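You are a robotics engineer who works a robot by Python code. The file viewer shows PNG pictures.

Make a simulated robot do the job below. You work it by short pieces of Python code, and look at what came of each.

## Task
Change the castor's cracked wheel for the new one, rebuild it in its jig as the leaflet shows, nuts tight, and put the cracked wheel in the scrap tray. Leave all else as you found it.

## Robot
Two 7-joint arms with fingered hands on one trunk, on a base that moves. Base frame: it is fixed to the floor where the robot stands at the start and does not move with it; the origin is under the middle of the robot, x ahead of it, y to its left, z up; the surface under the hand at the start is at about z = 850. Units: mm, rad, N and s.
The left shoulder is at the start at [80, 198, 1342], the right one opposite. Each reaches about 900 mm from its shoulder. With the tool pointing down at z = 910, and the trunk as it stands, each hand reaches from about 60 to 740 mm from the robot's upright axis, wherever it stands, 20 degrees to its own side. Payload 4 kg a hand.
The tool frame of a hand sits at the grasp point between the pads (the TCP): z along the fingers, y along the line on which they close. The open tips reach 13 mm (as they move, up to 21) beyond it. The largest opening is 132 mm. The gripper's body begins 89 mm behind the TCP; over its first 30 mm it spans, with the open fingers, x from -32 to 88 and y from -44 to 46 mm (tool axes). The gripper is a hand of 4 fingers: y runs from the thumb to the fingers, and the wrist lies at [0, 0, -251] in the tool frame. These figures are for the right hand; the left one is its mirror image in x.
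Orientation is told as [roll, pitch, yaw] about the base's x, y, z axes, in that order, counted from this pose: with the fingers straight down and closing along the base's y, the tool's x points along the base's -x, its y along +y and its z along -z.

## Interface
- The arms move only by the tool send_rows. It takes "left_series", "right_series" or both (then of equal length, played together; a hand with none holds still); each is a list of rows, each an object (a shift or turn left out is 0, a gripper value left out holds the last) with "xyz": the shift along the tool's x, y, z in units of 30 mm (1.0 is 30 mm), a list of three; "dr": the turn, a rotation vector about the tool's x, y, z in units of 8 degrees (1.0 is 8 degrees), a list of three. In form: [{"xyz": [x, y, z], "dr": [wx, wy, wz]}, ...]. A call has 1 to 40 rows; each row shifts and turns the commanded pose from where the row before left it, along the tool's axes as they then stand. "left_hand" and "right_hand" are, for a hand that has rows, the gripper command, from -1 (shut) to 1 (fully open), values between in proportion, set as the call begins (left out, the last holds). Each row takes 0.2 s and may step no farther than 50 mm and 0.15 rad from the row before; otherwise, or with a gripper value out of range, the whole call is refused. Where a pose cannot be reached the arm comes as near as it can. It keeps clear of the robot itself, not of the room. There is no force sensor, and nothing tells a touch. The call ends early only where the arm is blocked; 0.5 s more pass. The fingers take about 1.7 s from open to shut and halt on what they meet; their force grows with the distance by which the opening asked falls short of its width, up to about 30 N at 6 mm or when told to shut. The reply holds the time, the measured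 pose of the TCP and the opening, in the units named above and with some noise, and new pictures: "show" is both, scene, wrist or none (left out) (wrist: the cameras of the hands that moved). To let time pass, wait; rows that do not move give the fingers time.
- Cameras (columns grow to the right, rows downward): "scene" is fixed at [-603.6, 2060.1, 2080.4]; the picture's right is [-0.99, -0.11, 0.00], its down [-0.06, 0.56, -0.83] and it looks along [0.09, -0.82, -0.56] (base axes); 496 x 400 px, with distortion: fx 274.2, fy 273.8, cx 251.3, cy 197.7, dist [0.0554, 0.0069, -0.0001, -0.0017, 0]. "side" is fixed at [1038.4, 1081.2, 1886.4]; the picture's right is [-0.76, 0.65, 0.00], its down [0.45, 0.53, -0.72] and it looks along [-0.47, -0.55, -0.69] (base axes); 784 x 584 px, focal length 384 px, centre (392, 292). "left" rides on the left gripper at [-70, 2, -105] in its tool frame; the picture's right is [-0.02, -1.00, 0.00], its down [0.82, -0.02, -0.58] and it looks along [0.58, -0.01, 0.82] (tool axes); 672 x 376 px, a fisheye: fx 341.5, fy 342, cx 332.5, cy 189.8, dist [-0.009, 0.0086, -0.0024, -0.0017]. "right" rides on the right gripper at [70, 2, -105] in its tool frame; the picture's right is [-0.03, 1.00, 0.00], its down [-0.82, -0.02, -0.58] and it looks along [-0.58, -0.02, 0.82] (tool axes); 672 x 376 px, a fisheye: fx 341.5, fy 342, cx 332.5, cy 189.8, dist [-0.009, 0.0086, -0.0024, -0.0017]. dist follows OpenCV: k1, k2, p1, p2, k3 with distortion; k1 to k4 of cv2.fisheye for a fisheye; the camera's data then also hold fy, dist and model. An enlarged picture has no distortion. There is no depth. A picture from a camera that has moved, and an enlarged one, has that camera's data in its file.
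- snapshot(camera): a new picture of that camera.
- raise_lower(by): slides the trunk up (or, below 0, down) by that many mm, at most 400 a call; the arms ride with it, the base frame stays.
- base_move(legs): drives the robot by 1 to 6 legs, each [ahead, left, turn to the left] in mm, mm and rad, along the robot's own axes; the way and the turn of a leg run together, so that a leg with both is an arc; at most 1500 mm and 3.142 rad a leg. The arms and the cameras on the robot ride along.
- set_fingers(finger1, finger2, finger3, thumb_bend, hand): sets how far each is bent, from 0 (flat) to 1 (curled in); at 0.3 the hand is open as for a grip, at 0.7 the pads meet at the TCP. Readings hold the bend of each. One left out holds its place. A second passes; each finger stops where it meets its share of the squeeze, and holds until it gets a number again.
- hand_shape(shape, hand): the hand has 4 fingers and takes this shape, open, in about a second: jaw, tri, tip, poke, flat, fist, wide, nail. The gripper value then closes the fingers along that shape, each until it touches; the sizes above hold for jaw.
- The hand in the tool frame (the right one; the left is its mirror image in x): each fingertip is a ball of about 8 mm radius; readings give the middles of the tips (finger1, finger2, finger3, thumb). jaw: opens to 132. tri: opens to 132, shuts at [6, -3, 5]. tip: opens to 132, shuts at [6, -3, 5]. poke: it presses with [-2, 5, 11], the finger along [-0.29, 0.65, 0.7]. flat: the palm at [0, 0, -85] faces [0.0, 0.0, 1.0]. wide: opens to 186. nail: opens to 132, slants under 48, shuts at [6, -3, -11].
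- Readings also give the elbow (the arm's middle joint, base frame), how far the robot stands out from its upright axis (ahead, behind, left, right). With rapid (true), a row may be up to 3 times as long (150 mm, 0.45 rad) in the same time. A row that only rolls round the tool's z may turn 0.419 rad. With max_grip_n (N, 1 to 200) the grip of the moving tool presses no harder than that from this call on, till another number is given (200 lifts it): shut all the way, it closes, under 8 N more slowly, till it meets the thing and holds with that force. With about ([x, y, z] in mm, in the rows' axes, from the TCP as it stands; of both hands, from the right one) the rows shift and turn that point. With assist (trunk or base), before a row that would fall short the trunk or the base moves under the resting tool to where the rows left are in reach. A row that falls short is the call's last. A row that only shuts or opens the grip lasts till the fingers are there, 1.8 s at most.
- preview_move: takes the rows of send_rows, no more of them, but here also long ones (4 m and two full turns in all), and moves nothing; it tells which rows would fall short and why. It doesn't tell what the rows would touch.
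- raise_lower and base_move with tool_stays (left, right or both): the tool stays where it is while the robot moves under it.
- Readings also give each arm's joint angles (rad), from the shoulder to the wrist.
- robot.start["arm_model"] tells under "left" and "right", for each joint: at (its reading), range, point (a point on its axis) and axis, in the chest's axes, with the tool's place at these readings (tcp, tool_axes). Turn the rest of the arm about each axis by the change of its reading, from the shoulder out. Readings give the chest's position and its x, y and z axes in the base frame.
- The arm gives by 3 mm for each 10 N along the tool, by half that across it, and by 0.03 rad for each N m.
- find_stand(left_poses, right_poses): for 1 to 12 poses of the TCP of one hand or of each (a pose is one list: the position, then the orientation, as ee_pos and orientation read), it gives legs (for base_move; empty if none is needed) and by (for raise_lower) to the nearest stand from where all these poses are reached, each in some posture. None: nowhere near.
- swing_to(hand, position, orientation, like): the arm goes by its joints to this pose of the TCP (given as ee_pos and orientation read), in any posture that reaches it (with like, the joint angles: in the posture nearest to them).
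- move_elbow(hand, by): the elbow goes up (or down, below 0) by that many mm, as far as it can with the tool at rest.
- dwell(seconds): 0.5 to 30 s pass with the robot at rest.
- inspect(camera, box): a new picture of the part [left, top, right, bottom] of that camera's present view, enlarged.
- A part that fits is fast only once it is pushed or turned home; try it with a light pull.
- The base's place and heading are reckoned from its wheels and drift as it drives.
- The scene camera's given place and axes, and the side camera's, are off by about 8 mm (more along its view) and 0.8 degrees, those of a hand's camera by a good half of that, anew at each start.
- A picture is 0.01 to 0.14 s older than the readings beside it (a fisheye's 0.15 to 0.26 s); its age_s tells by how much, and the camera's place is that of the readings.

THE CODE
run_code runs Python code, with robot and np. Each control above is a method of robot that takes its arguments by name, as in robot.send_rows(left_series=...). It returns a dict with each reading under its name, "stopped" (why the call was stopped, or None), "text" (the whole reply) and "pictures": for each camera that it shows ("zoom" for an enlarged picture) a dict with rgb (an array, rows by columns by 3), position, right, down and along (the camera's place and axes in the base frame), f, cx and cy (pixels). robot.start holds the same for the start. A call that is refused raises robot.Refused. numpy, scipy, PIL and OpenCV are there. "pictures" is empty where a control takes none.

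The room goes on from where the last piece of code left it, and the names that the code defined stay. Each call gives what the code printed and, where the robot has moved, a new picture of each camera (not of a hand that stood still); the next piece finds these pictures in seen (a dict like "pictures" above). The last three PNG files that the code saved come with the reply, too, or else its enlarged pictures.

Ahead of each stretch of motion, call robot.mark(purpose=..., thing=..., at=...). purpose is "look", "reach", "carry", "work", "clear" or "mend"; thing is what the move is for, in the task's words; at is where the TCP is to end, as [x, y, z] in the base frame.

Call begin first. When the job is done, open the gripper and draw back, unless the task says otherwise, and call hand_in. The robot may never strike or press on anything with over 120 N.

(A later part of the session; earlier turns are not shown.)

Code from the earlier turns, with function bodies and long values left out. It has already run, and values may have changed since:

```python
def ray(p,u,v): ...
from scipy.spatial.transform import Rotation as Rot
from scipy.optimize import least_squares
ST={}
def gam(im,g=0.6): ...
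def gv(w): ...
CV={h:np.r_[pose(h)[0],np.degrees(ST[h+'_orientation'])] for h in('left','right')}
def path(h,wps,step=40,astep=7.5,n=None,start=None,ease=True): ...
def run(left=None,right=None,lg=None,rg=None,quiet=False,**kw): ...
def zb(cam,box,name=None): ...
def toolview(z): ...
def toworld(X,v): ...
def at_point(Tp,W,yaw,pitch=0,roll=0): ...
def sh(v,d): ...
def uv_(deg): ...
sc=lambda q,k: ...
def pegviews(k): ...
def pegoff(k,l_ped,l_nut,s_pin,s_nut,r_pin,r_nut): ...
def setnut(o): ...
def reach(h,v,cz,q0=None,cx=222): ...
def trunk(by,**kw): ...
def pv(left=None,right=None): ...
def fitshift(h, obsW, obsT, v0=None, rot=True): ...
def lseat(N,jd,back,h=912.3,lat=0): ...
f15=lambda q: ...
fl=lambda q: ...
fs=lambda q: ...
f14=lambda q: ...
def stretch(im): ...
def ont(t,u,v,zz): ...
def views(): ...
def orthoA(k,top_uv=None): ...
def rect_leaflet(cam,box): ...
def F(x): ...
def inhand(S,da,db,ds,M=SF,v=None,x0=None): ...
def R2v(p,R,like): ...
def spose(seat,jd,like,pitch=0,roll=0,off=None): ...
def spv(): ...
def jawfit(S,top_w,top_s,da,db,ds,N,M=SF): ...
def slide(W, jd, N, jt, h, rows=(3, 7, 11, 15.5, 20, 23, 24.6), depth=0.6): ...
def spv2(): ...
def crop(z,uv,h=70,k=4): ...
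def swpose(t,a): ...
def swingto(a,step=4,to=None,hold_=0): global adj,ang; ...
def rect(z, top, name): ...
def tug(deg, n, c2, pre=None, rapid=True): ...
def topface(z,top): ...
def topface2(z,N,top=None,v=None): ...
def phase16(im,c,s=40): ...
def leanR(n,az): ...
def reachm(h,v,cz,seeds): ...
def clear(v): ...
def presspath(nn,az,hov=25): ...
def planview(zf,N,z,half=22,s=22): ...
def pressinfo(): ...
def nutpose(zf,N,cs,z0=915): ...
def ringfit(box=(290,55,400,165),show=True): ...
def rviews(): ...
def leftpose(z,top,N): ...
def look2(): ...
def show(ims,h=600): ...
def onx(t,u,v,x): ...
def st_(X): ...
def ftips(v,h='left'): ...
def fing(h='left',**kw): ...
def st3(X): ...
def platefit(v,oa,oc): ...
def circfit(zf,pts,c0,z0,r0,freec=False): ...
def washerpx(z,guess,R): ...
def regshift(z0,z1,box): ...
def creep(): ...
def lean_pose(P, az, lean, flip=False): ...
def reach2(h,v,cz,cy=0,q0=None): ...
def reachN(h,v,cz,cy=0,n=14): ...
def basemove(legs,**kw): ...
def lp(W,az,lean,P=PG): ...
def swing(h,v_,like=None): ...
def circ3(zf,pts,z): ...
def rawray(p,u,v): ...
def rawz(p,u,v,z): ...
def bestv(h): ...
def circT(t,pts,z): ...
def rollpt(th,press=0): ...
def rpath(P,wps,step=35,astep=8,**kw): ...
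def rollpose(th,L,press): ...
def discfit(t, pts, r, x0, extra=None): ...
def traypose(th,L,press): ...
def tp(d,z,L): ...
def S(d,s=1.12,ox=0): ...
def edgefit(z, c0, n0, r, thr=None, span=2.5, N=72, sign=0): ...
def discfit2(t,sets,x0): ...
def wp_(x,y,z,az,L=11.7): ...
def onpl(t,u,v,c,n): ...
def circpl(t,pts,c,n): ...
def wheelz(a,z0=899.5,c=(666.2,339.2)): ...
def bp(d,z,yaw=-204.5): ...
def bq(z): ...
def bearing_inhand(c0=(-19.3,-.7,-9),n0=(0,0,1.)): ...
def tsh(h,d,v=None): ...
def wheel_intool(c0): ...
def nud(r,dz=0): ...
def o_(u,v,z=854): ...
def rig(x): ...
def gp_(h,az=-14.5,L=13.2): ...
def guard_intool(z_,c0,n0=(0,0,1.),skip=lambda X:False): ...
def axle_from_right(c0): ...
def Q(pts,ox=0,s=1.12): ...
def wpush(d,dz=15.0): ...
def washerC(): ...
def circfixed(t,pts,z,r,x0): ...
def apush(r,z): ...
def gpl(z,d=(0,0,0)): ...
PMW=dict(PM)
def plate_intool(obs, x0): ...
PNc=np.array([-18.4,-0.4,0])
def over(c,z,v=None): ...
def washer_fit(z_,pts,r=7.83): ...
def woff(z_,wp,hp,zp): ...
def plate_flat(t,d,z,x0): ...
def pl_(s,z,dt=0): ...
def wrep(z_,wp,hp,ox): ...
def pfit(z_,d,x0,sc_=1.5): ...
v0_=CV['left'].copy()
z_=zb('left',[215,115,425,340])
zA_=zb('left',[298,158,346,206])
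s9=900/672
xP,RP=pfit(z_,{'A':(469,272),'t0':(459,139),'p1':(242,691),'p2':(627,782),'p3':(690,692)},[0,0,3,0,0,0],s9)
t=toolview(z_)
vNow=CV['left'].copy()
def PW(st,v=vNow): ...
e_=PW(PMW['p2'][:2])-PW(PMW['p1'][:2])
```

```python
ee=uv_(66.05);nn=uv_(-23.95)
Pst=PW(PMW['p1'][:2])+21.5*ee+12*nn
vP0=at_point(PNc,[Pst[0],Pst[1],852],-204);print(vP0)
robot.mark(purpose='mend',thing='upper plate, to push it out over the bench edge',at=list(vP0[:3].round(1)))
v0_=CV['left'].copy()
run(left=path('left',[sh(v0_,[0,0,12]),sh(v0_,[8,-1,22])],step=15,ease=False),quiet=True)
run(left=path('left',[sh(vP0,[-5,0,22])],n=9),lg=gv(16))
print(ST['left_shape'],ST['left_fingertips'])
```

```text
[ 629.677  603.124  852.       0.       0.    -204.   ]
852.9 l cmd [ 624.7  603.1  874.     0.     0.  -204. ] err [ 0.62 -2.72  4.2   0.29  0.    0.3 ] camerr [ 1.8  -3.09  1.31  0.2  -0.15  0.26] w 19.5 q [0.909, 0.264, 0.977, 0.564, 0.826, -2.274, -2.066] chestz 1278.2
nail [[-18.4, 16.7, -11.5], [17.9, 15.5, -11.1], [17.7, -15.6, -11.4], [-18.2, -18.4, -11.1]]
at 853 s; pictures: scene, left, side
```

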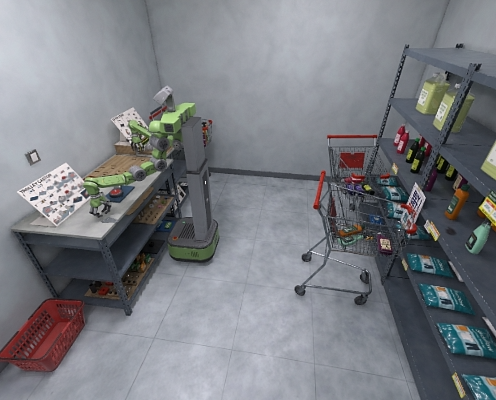

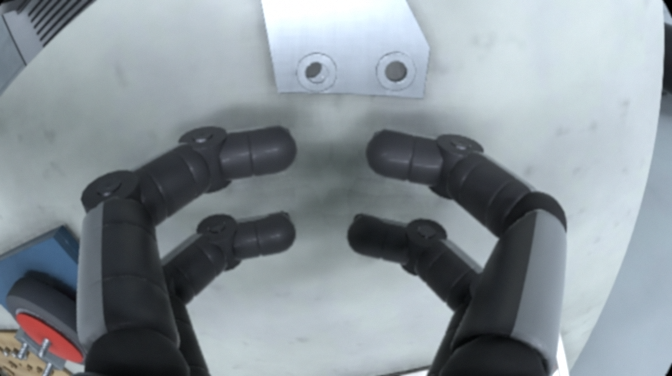

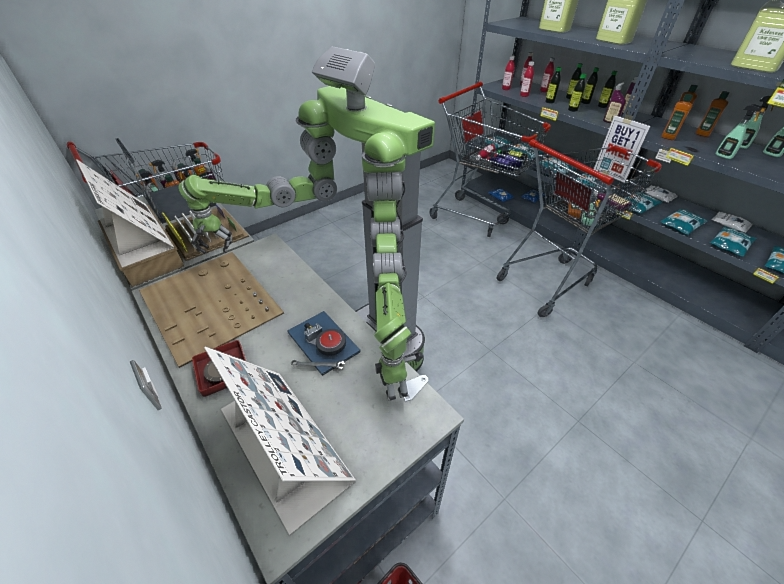

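```python
v1=vP0.copy();v1[2]=848.5
run(left=path('left',[v1],step=10)+[v1,v1])
z_=zb('left',[250,20,450,170])
print(z_['rgb'].shape,ST['left_fingertips'])
show([z_['rgb']],1008)
```

```text
854.4 l cmd [ 629.7  603.1  848.5    0.     0.  -204. ] err [-0.28 -2.72  3.4   0.29  0.11  0.42] camerr [-0.63 -1.81  2.26  0.2  -0.11  0.47] w 14.4 q [0.902, 0.286, 0.894, 0.574, 0.771, -2.187, -2.114] chestz 1278.2
(672, 672, 3) [[-18.4, 16.7, -11.5], [17.9, 15.5, -11.1], [17.7, -15.6, -11.4], [-18.1, -15.9, -10.1]]
at 854 s; pictures: scene, left, side, d212.png
```

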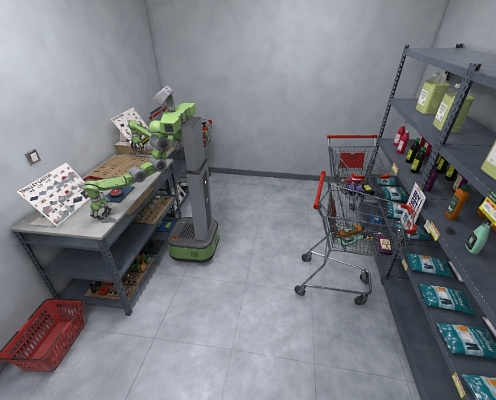

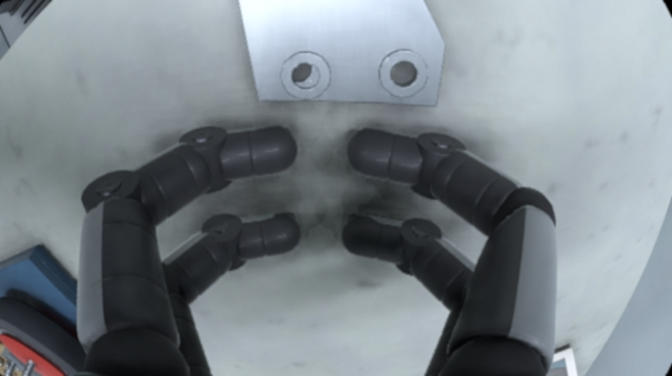

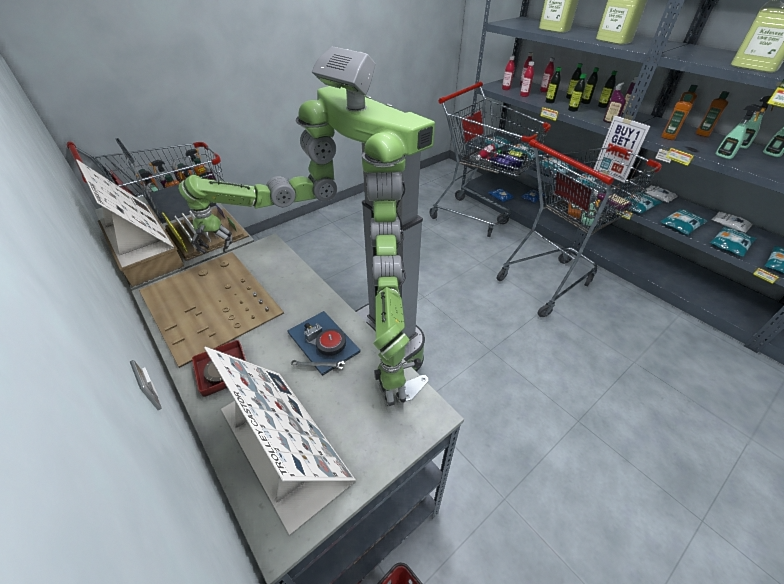

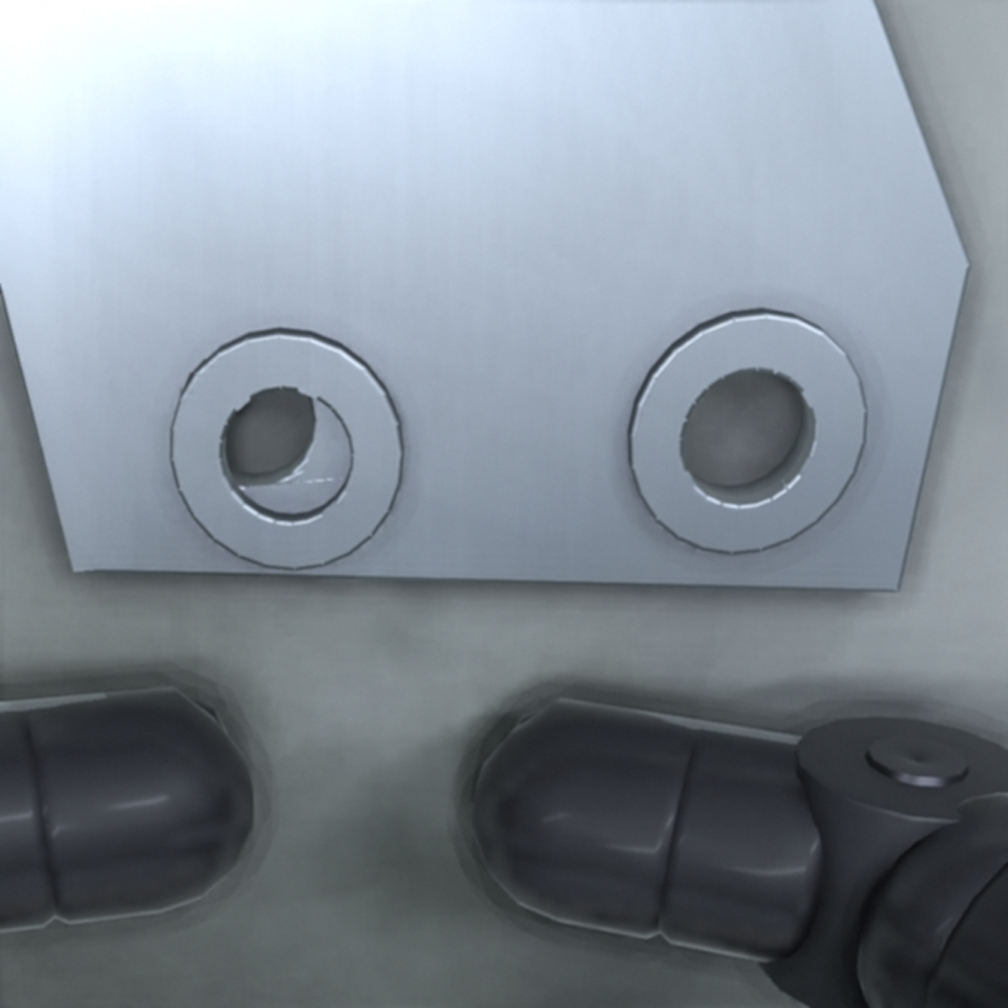

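```python
def flatfit(z_,d,x0,sc_=1.5):
    t=toolview(z_);d={k_:(u/sc_,v/sc_) for k_,(u,v) in d.items()}
    def Rm(x): return Rot.from_euler('xyz',[-0.5,0,x[3]],degrees=True).as_matrix()@np.diag([1,-1,-1.])
    def f(x):
        E=[]
        for k_,uv in d.items(): E+=list(np.cross(x[:3]+Rm(x)@PMW[k_]-t['position'],ray(t,*uv)))
        return E
    s=least_squares(f,x0);print('flatfit',s.x.round(2),np.abs(s.fun).max().round(2));return s.x,Rm(s.x)
xP,RP=flatfit(z_,{'p1':(75,571),'p2':(897,589),'p3':(968,265),'C':(748,433)},[-110,-10,-1,-20])
for k_ in ('p1','p2','p3','B','C'): print(k_,(xP[:3]+RP@PMW[k_]).round(1))
wC=[(636,440),(866,425),(757,316),(738,551),(680,345),(840,347),(664,522),(826,512)]
print(washer_fit(z_,[(u/1.5,v/1.5) for u,v in wC]))
wB=[(173,450),(401,452),(282,335),(292,567),(203,368),(367,369),(208,533),(372,534)]
print(washer_fit(z_,[(u/1.5,v/1.5) for u,v in wB]))
```

```text
flatfit [-112.01   17.4    -0.74  -19.94] 0.56
p1 [-32.1  20.7  -1. ]
p2 [-32.  -38.9  -0.5]
p3 [-54.2 -38.9  -0.5]
B [-43.3   8.6  -2.5]
C [-43.1 -25.2  -2.2]
[-42.94 -26.01  -1.75]
[-40.9     5.39   -2.125]
at 854 s; pictures: none, as the robot has not moved
```

```python
vP1=sh(CV['left'],[0,0,-4.8])
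robot.mark(purpose='work',thing='upper plate out over the bench edge',at=list(tsh('left',[-39,0,0],vP1)[:3].round(1)))
rows=[tsh('left',[-1,0,-2.5],vP1),tsh('left',[-3,0,-0.5],vP1)]+[tsh('left',[-d_,0,0],vP1) for d_ in (5,6.5,8,9.5,11.5,14,17,19.5,21,22,22,22)]
run(left=rows)
print(ST['left_fingertips'])
z_=zb('left',[250,20,450,170])
show([z_['rgb']],1008)
```

```text
857.6 l cmd [ 609.6  612.1  843.7    0.     0.  -204. ] err [-0.48  1.13  2.5   0.23  0.    0.42] camerr [ 0.42 -0.45  2.29  0.2  -0.16  0.34] w 15.6 q [0.948, 0.265, 0.892, 0.592, 0.768, -2.182, -2.161] chestz 1278.3
[[-18.4, 16.7, -11.5], [17.9, 15.5, -11.1], [17.7, -15.6, -11.4], [-17.9, -14.7, -11.2]]
at 858 s; pictures: scene, left, side, d213.png
```

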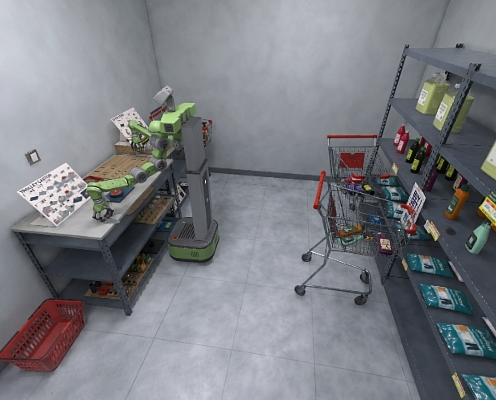

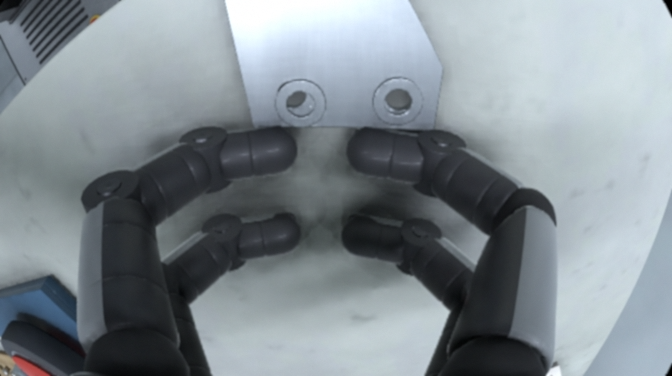

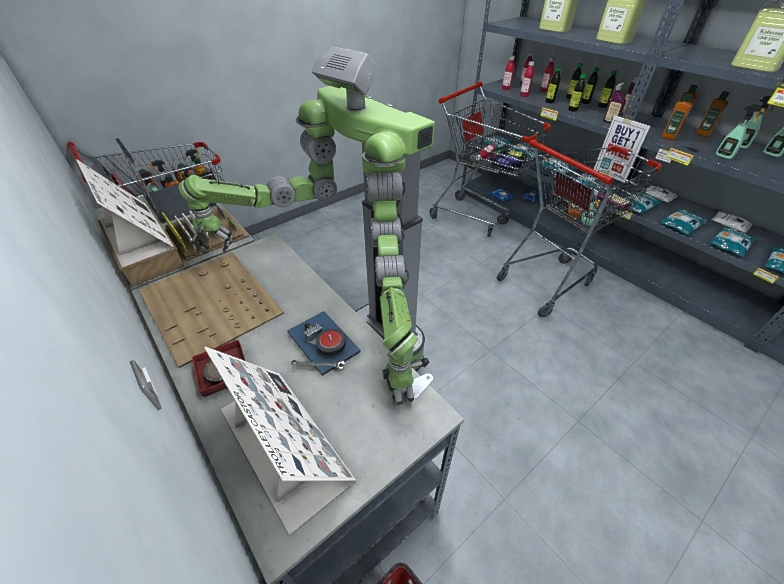

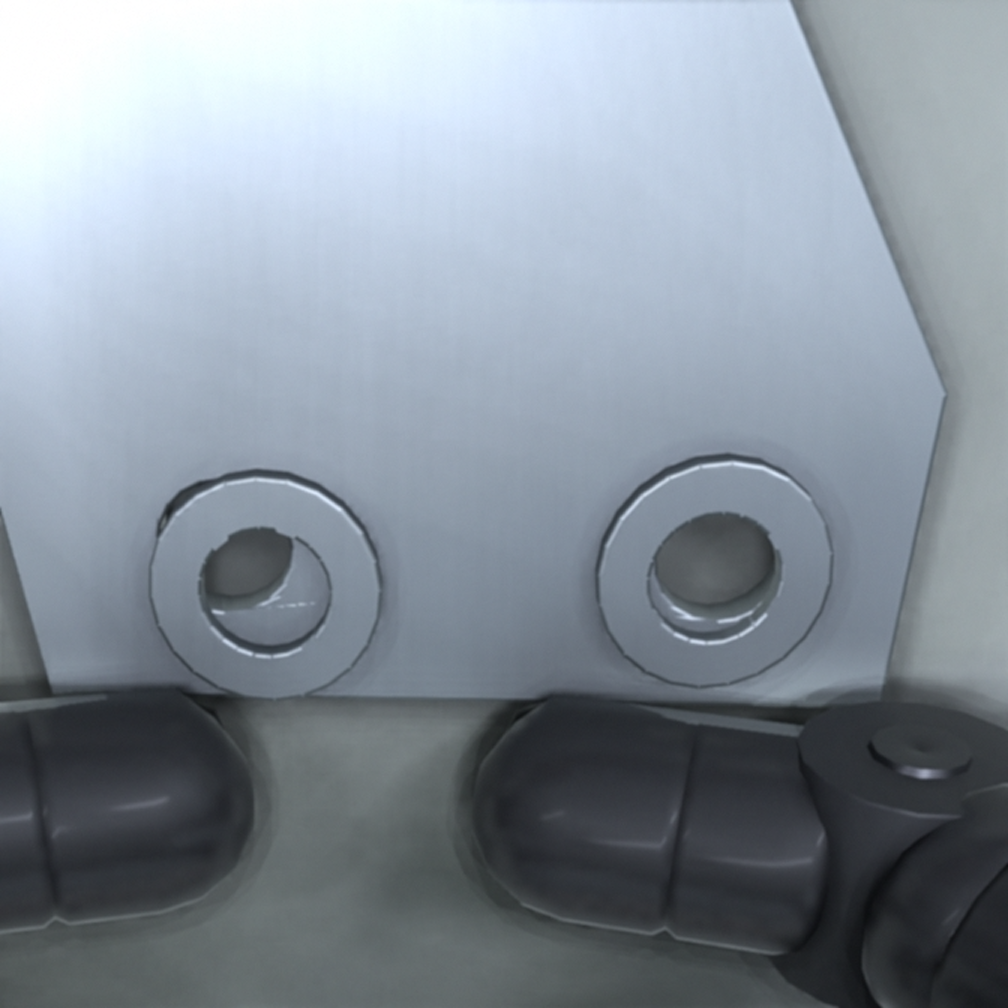

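```python
rows=[tsh('left',[-d_,0,0],vP1) for d_ in (23,25,28,31,34,37,39.5,41.5,42.5,42.5)]
run(left=rows,quiet=True)
robot.mark(purpose='reach',thing='washer B',at=[577,612,852])
v0_=CV['left'].copy()
v2=tsh('left',[-14,5.5,-8],v0_)
run(left=[tsh('left',[1.5,0,-1],v0_),tsh('left',[1.5,0,-6],v0_),tsh('left',[-5,2,-8.5],v0_),v2,v2,v2])
s_=robot.snapshot(camera='left')['pictures']['left']
z_=zb('left',[275,95,375,195])
show([s_['rgb'],z_['rgb']],672)
```

```text
861.0 l cmd [ 575.8  621.1  851.7    0.     0.  -204. ] err [-1.22 -0.88  1.5   0.23  0.11  0.42] camerr [ 1.09 -1.41  1.89  0.32  0.    0.4 ] w 15.9 q [1.011, 0.195, 0.96, 0.627, 0.801, -2.234, -2.19] chestz 1278.2
at 861 s; pictures: scene, left, side, d214.png
```

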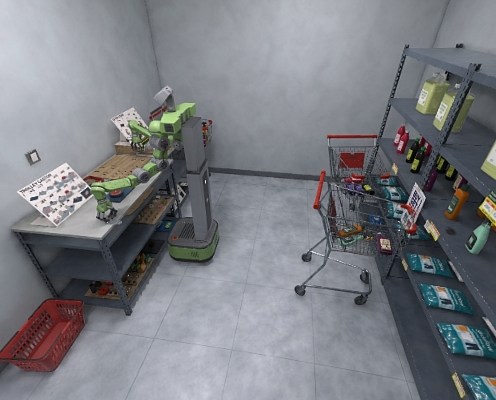

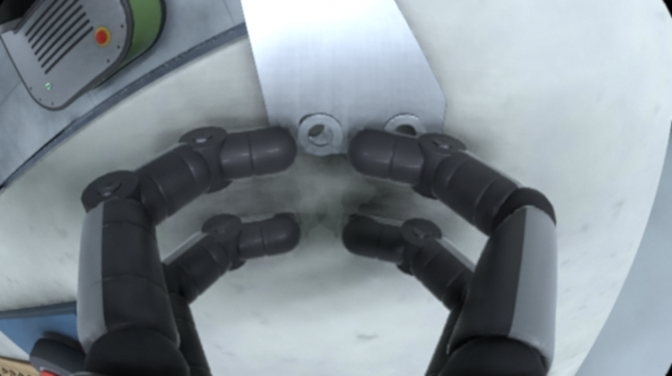

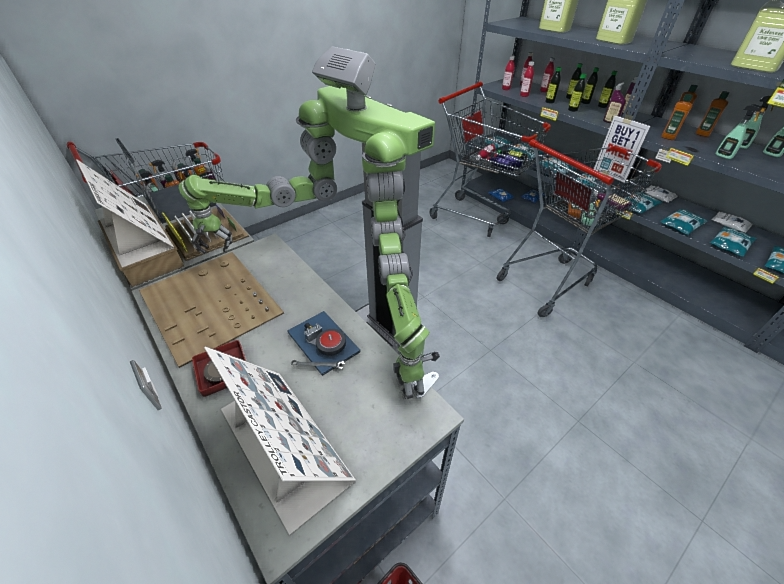

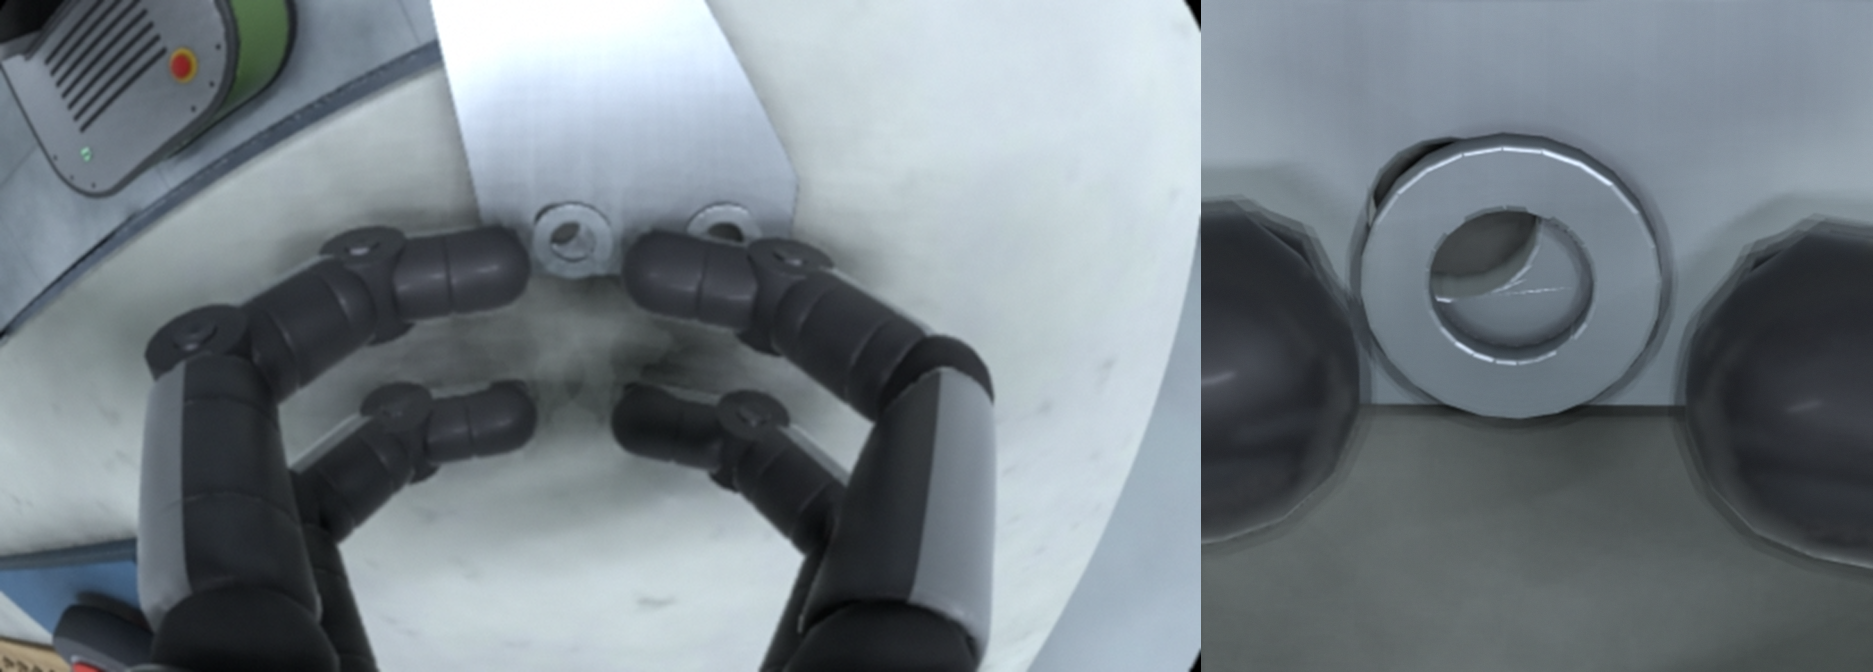

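```python
def ell(l,r,t,b,n=8):
    a=np.arange(n)*2*np.pi/n;return list(zip((l+r)/2+(r-l)/2*np.cos(a),(t+b)/2+(b-t)/2*np.sin(a)))
cB=washer_fit(z_,ell(164,458,149,416));print(cB)
def wdown(c,extra=0.0):
    v2=over(c,CV['left'][2]-(c[2]+5.5)-extra);v1=v2.copy();v1[2]+=min(2.5,(c[2]+5.5)*0.55)
    run(left=[v1,v2,v2,v2]);return v2
wdown(cB)
z_=zb('left',[275,95,375,195]);show([z_['rgb']],672)
```

```text
[-18.75   0.45  -0.25]
862.3 l cmd [ 575.2  620.4  846.4    0.     0.  -204. ] err [-1.66 -0.45  3.15  0.23  0.    0.42] camerr [ 0.08 -0.    2.19  0.17 -0.05  0.39] w 16.6 q [1.011, 0.195, 0.949, 0.632, 0.791, -2.222, -2.199] chestz 1278.2
at 862 s; pictures: scene, left, side, d215.png
```

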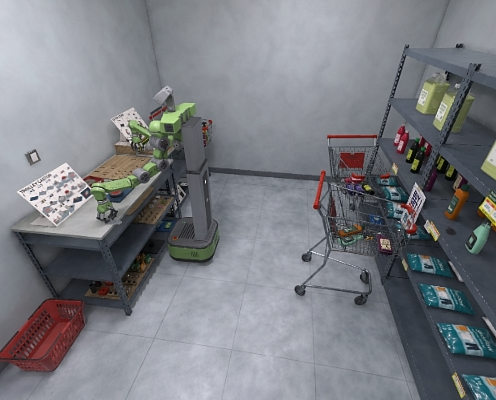

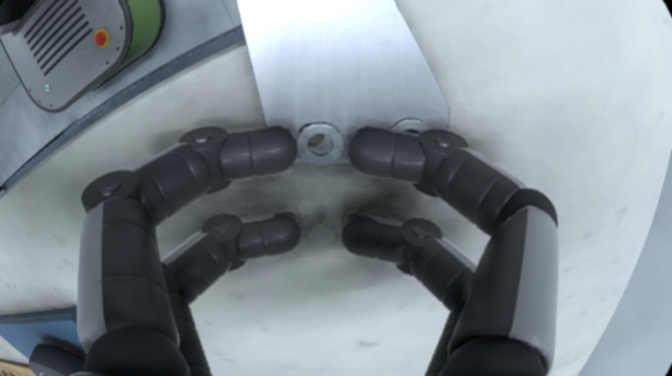

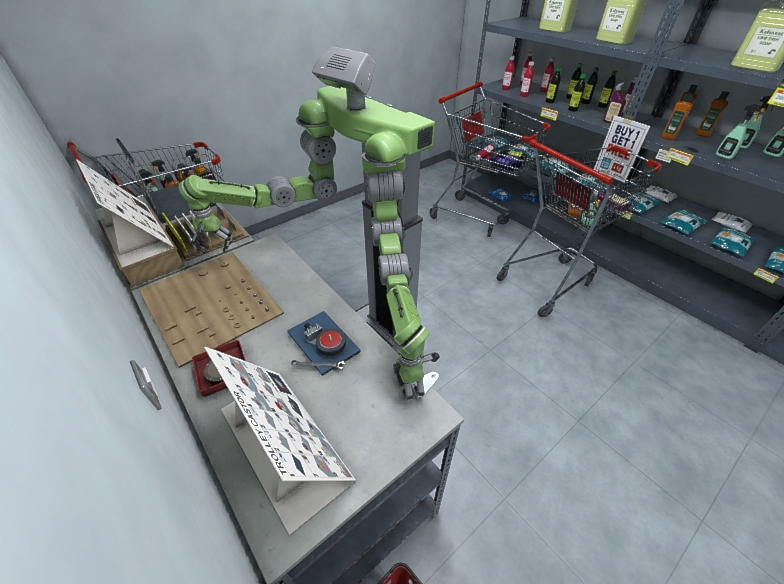

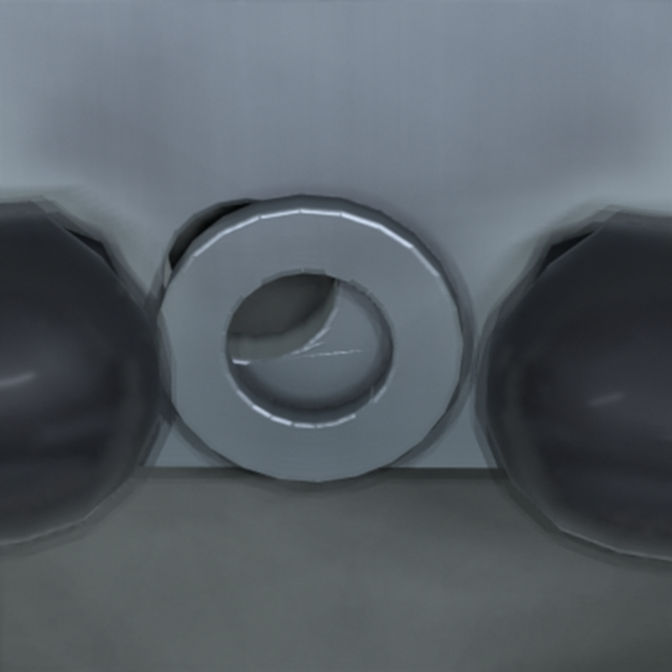

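```python
v1=tsh('left',[0,0.3,0.5])
run(left=[v1],quiet=True)
run(left=[v1]*3,lg=-1,max_grip_n=5,quiet=True)
print(ST['left_fingertips'])
robot.mark(purpose='carry',thing='washer B to the bench, until the plate is on',at=[655,550,845])
run(left=[sh(v1,[0,0,3]),sh(v1,[2,-2,8]),sh(v1,[8,-8,11]),sh(v1,[12,-12,12])])
z_=zb('left',[275,95,375,195]);show([z_['rgb']],500)
```

```text
[[-18.0, 13.0, -11.1], [17.8, 6.2, -11.5], [17.5, -5.8, -11.1], [-17.9, -14.2, -11.7]]
865.3 l cmd [ 587.   608.2  858.     0.     0.  -204. ] err [-0.84 -1.17  4.75  0.23  0.    0.42] camerr [-0.41 -0.66  2.48  0.11 -0.14  0.39] w 4.1 q [0.979, 0.162, 1.009, 0.63, 0.82, -2.265, -2.138] chestz 1278.2
at 865 s; pictures: scene, left, side, d216.png
```

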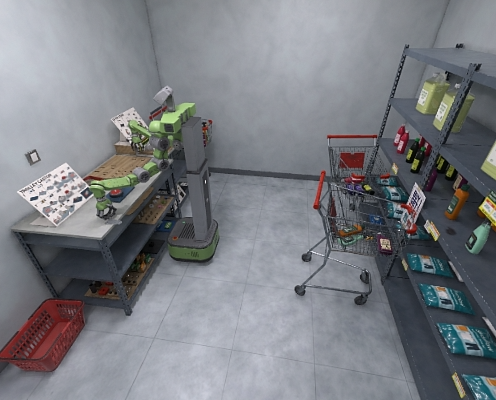

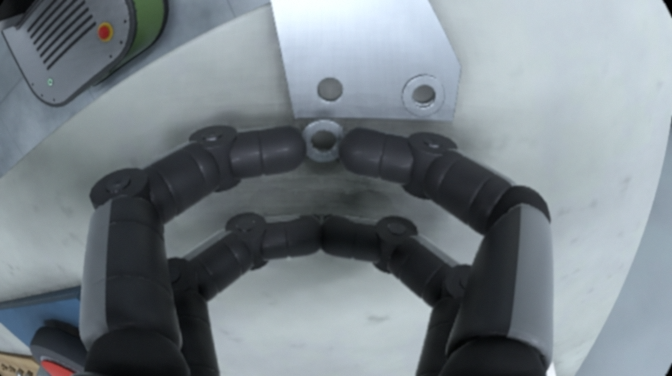

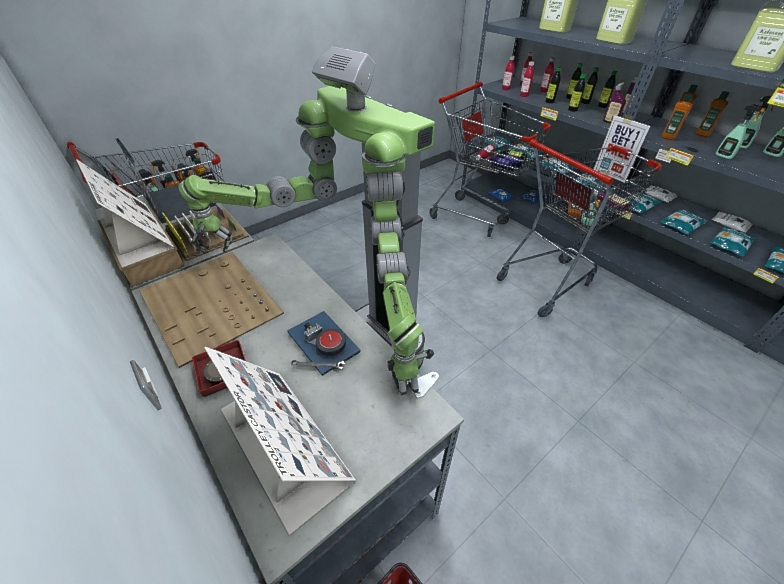

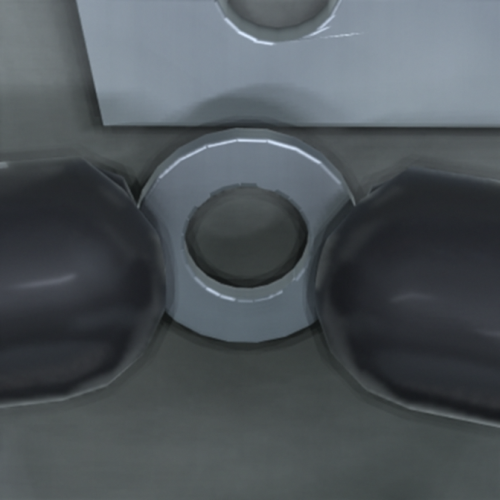

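```python
vB_=v1.copy()
WS=[np.array([620.,531.]),np.array([640.,560.]),np.array([660.,588.7])]
def wlay(i,via=()):
    v=at_point(PNc,[WS[i][0],WS[i][1],844.2],-215)
    run(left=path('left',list(via)+[sh(v,[-4,4,9]),v],step=22)+[v],quiet=True)
    run(left=[v,v],lg=gv(16),quiet=True)
    z=zb('left',[275,95,375,195]);return v,z
vW0,zW0=wlay(0)
robot.mark(purpose='reach',thing='washer C',at=[587,650,852])
v2=tsh('left',[-2.0,-31.0,-5.5],vB_)
run(left=path('left',[sh(vW0,[-3,6,9]),sh(v2,[4,-10,3]),v2],step=30)+[v2,v2])
z_=zb('left',[275,95,375,195]);show([zW0['rgb'],z_['rgb']],672)
```

```text
870.4 l cmd [ 585.8  649.3  851.4    0.     0.  -204. ] err [-0.52 -2.31  2.35  0.11 -0.17  0.07] camerr [ 1.25 -1.12  1.99  0.08 -0.3   0.12] w 15.5 q [1.019, 0.361, 0.834, 0.539, 0.749, -2.157, -2.253] chestz 1277.6
at 870 s; pictures: scene, left, side, d217.png
```

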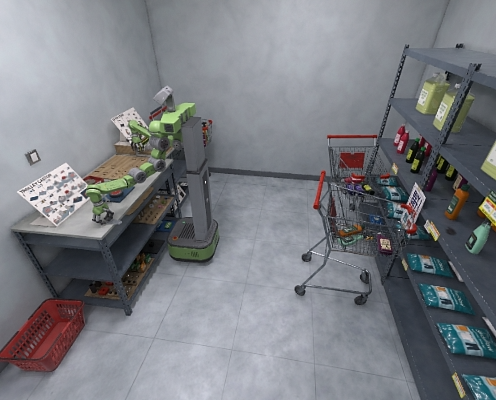

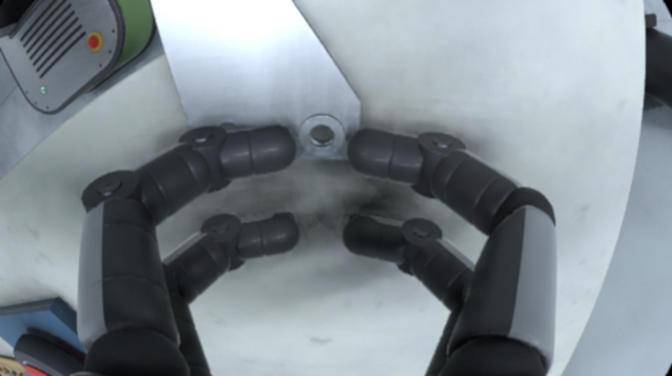

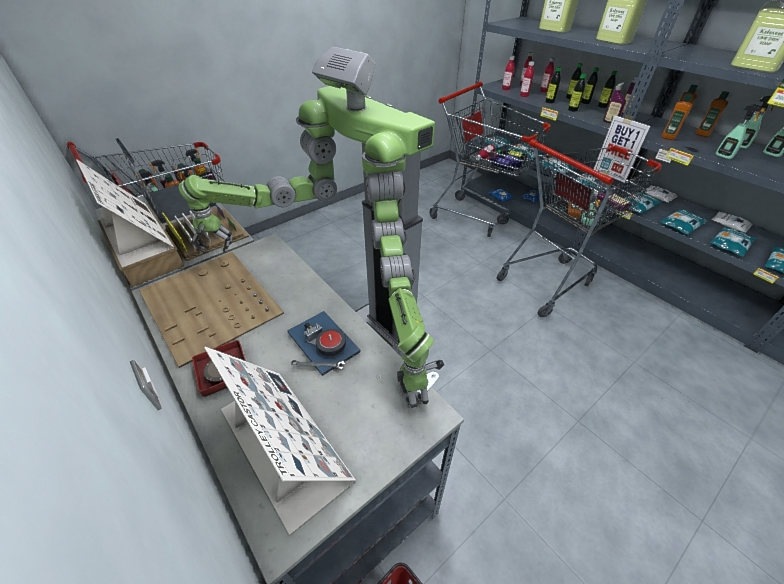

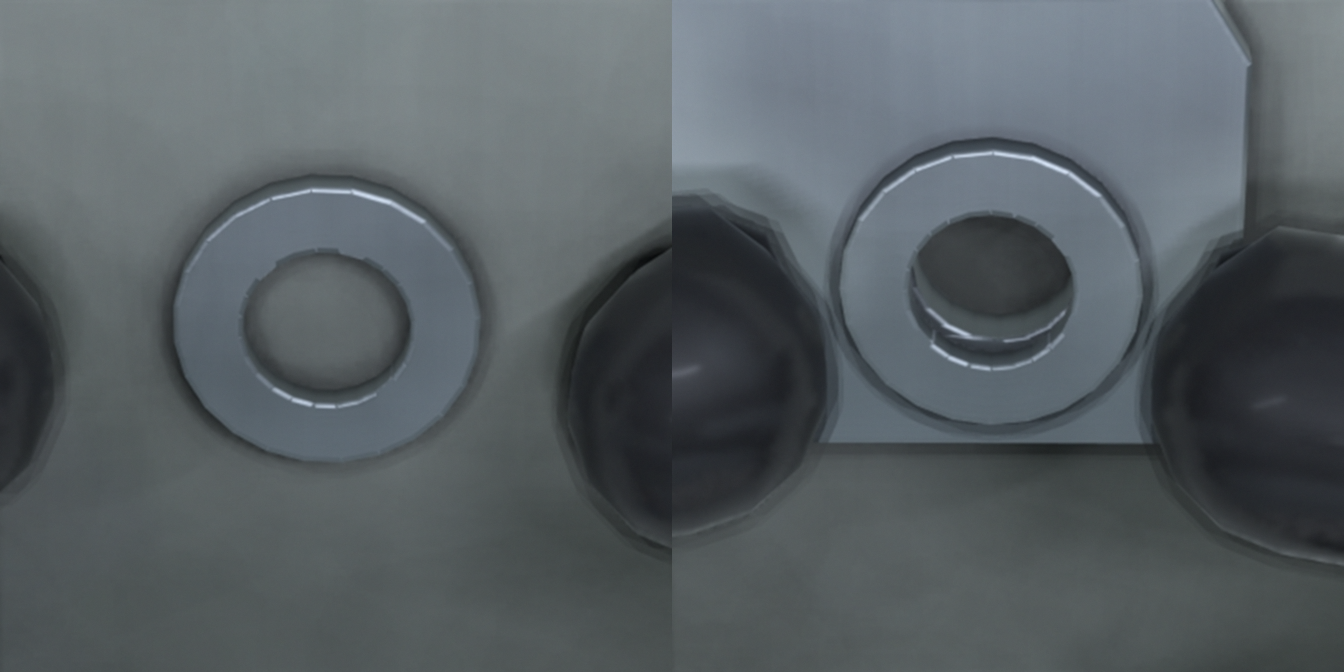

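```python
WP=[None]*3
WP[0]=(vW0,washer_fit(zW0,ell(176,478,191,460)));print(WP[0])
cC=washer_fit(z_,ell(171,468,153,423));print(cC)
vC_=wdown(cC,0.3)
run(left=[vC_]*3,lg=-1,quiet=True)
print(ST['left_fingertips'])
robot.mark(purpose='carry',thing='washer C to the bench, until the plate is on',at=[655,550,845])
run(left=[sh(vC_,[0,0,3]),sh(vC_,[2,-2,8]),sh(vC_,[8,-8,11]),sh(vC_,[12,-12,12])])
z_=zb('left',[275,95,375,195]);show([z_['rgb']],500)
```

```text
(array([ 634.843,  520.119,  844.2  ,    0.   ,    0.   , -215.   ]), array([-18.17,  -0.51,  -4.  ]))
[-19.14   -0.04   -1.667]
871.5 l cmd [ 585.   649.3  847.3    0.     0.  -204. ] err [ 0.    0.32  2.28  0.   -0.17  0.07] camerr [ 1.25 -1.48  2.54  0.04 -0.36  0.02] w 15.5 q [1.021, 0.363, 0.824, 0.543, 0.74, -2.145, -2.264] chestz 1277.6
[[-17.2, 12.4, -10.3], [18.0, 6.7, -11.7], [18.0, -5.5, -12.2], [-18.3, -12.8, -10.6]]
874.0 l cmd [ 597.   637.3  859.3    0.     0.  -204. ] err [ 0.5  -0.98  1.88  0.   -0.17  0.02] camerr [ 2.23 -1.09  2.61 -0.04 -0.31  0.12] w 4.5 q [0.99, 0.33, 0.885, 0.543, 0.768, -2.19, -2.203] chestz 1277.6
at 874 s; pictures: scene, left, side, d218.png
```

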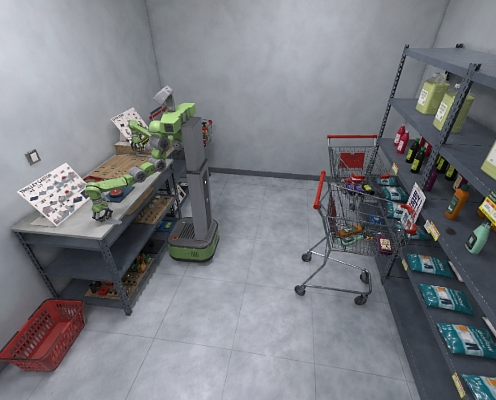

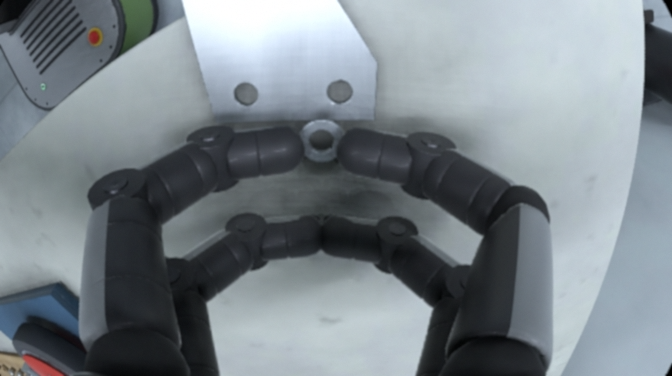

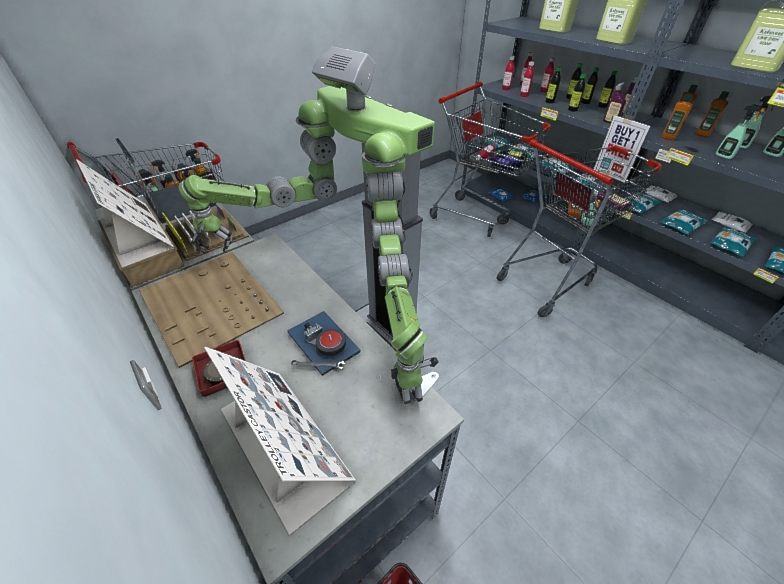

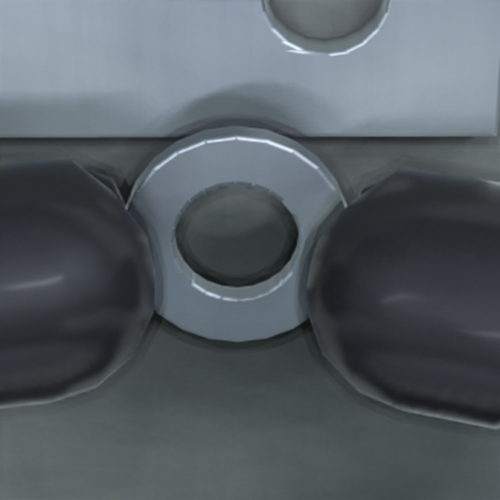

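```python
vW1,zW1=wlay(1)
hC=toworld(PNc+np.array([-1.2,0,0]),vC_);hA=hC-np.array([80.26,10.93,0]);print(hA)
v2=at_point(PNc,[hA[0]+0.8,hA[1],852.5],-184)
robot.mark(purpose='reach',thing='washer A',at=list(v2[:3].round(1)))
run(left=path('left',[sh(vW1,[-6,4,10]),sh(v2,[14,-8,3]),v2],step=30)+[v2,v2])
z_=zb('left',[275,95,375,195]);show([zW1['rgb'],z_['rgb']],672)
```

```text
[486.994 646.685 847.317]
879.7 l cmd [ 506.1  645.   852.5    0.     0.  -184. ] err [-2.22 -1.2   2.9  -0.23  0.11  0.3 ] camerr [-1.08  0.51  1.69 -0.22  0.07  0.42] w 15.3 q [1.157, 0.106, 1.07, 0.604, 0.791, -2.218, -2.0] chestz 1277.6
at 880 s; pictures: scene, left, side, d219.png
```

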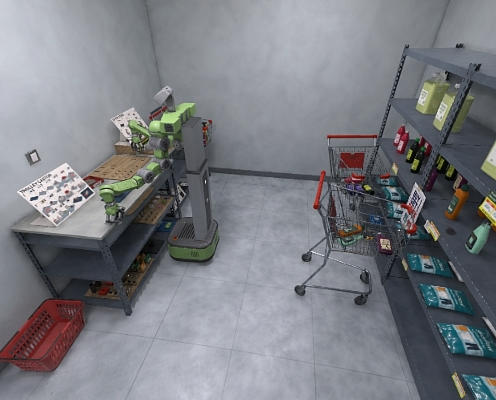

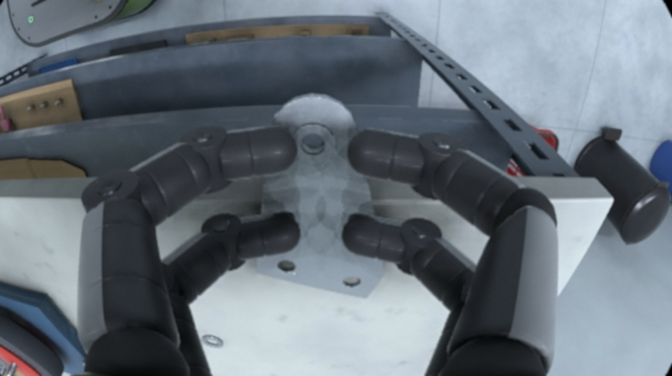

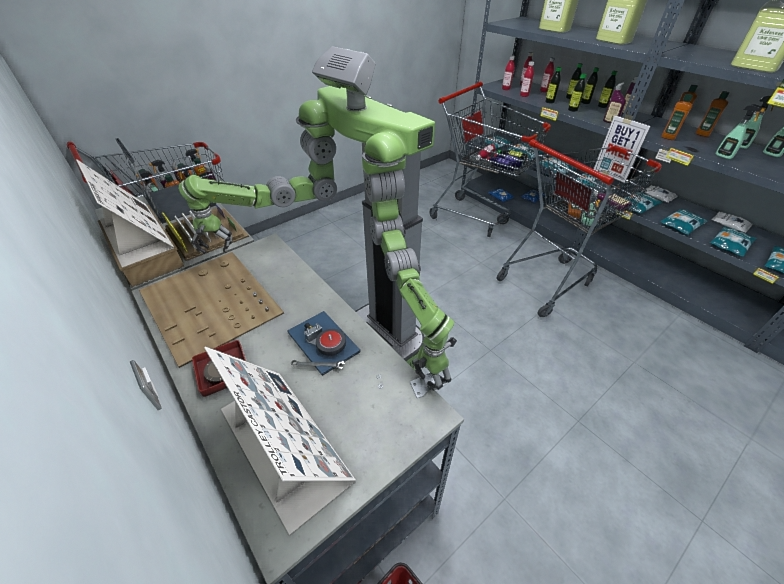

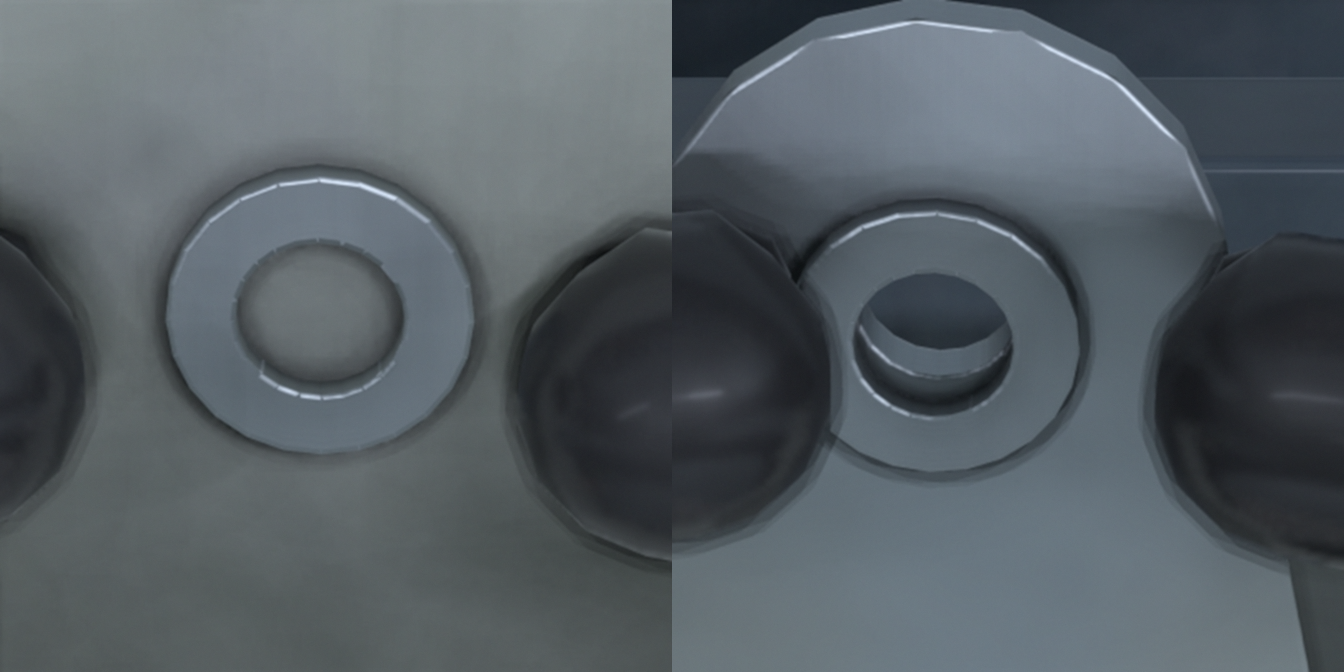

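```python
WP[1]=(vW1,washer_fit(zW1,ell(169,472,180,452)));print(WP[1])
cA=washer_fit(z_,ell(117,407,215,471));print(cA)
z2=zb('left',[215,75,425,310]);show([z2['rgb']],1008)
```

```text
(array([ 654.843,  549.119,  844.2  ,    0.   ,    0.   , -215.   ]), array([-18.9  ,  -0.17 ,  -4.375]))
[-15.03    3.08   -0.167]
at 880 s; pictures: d220.png
```

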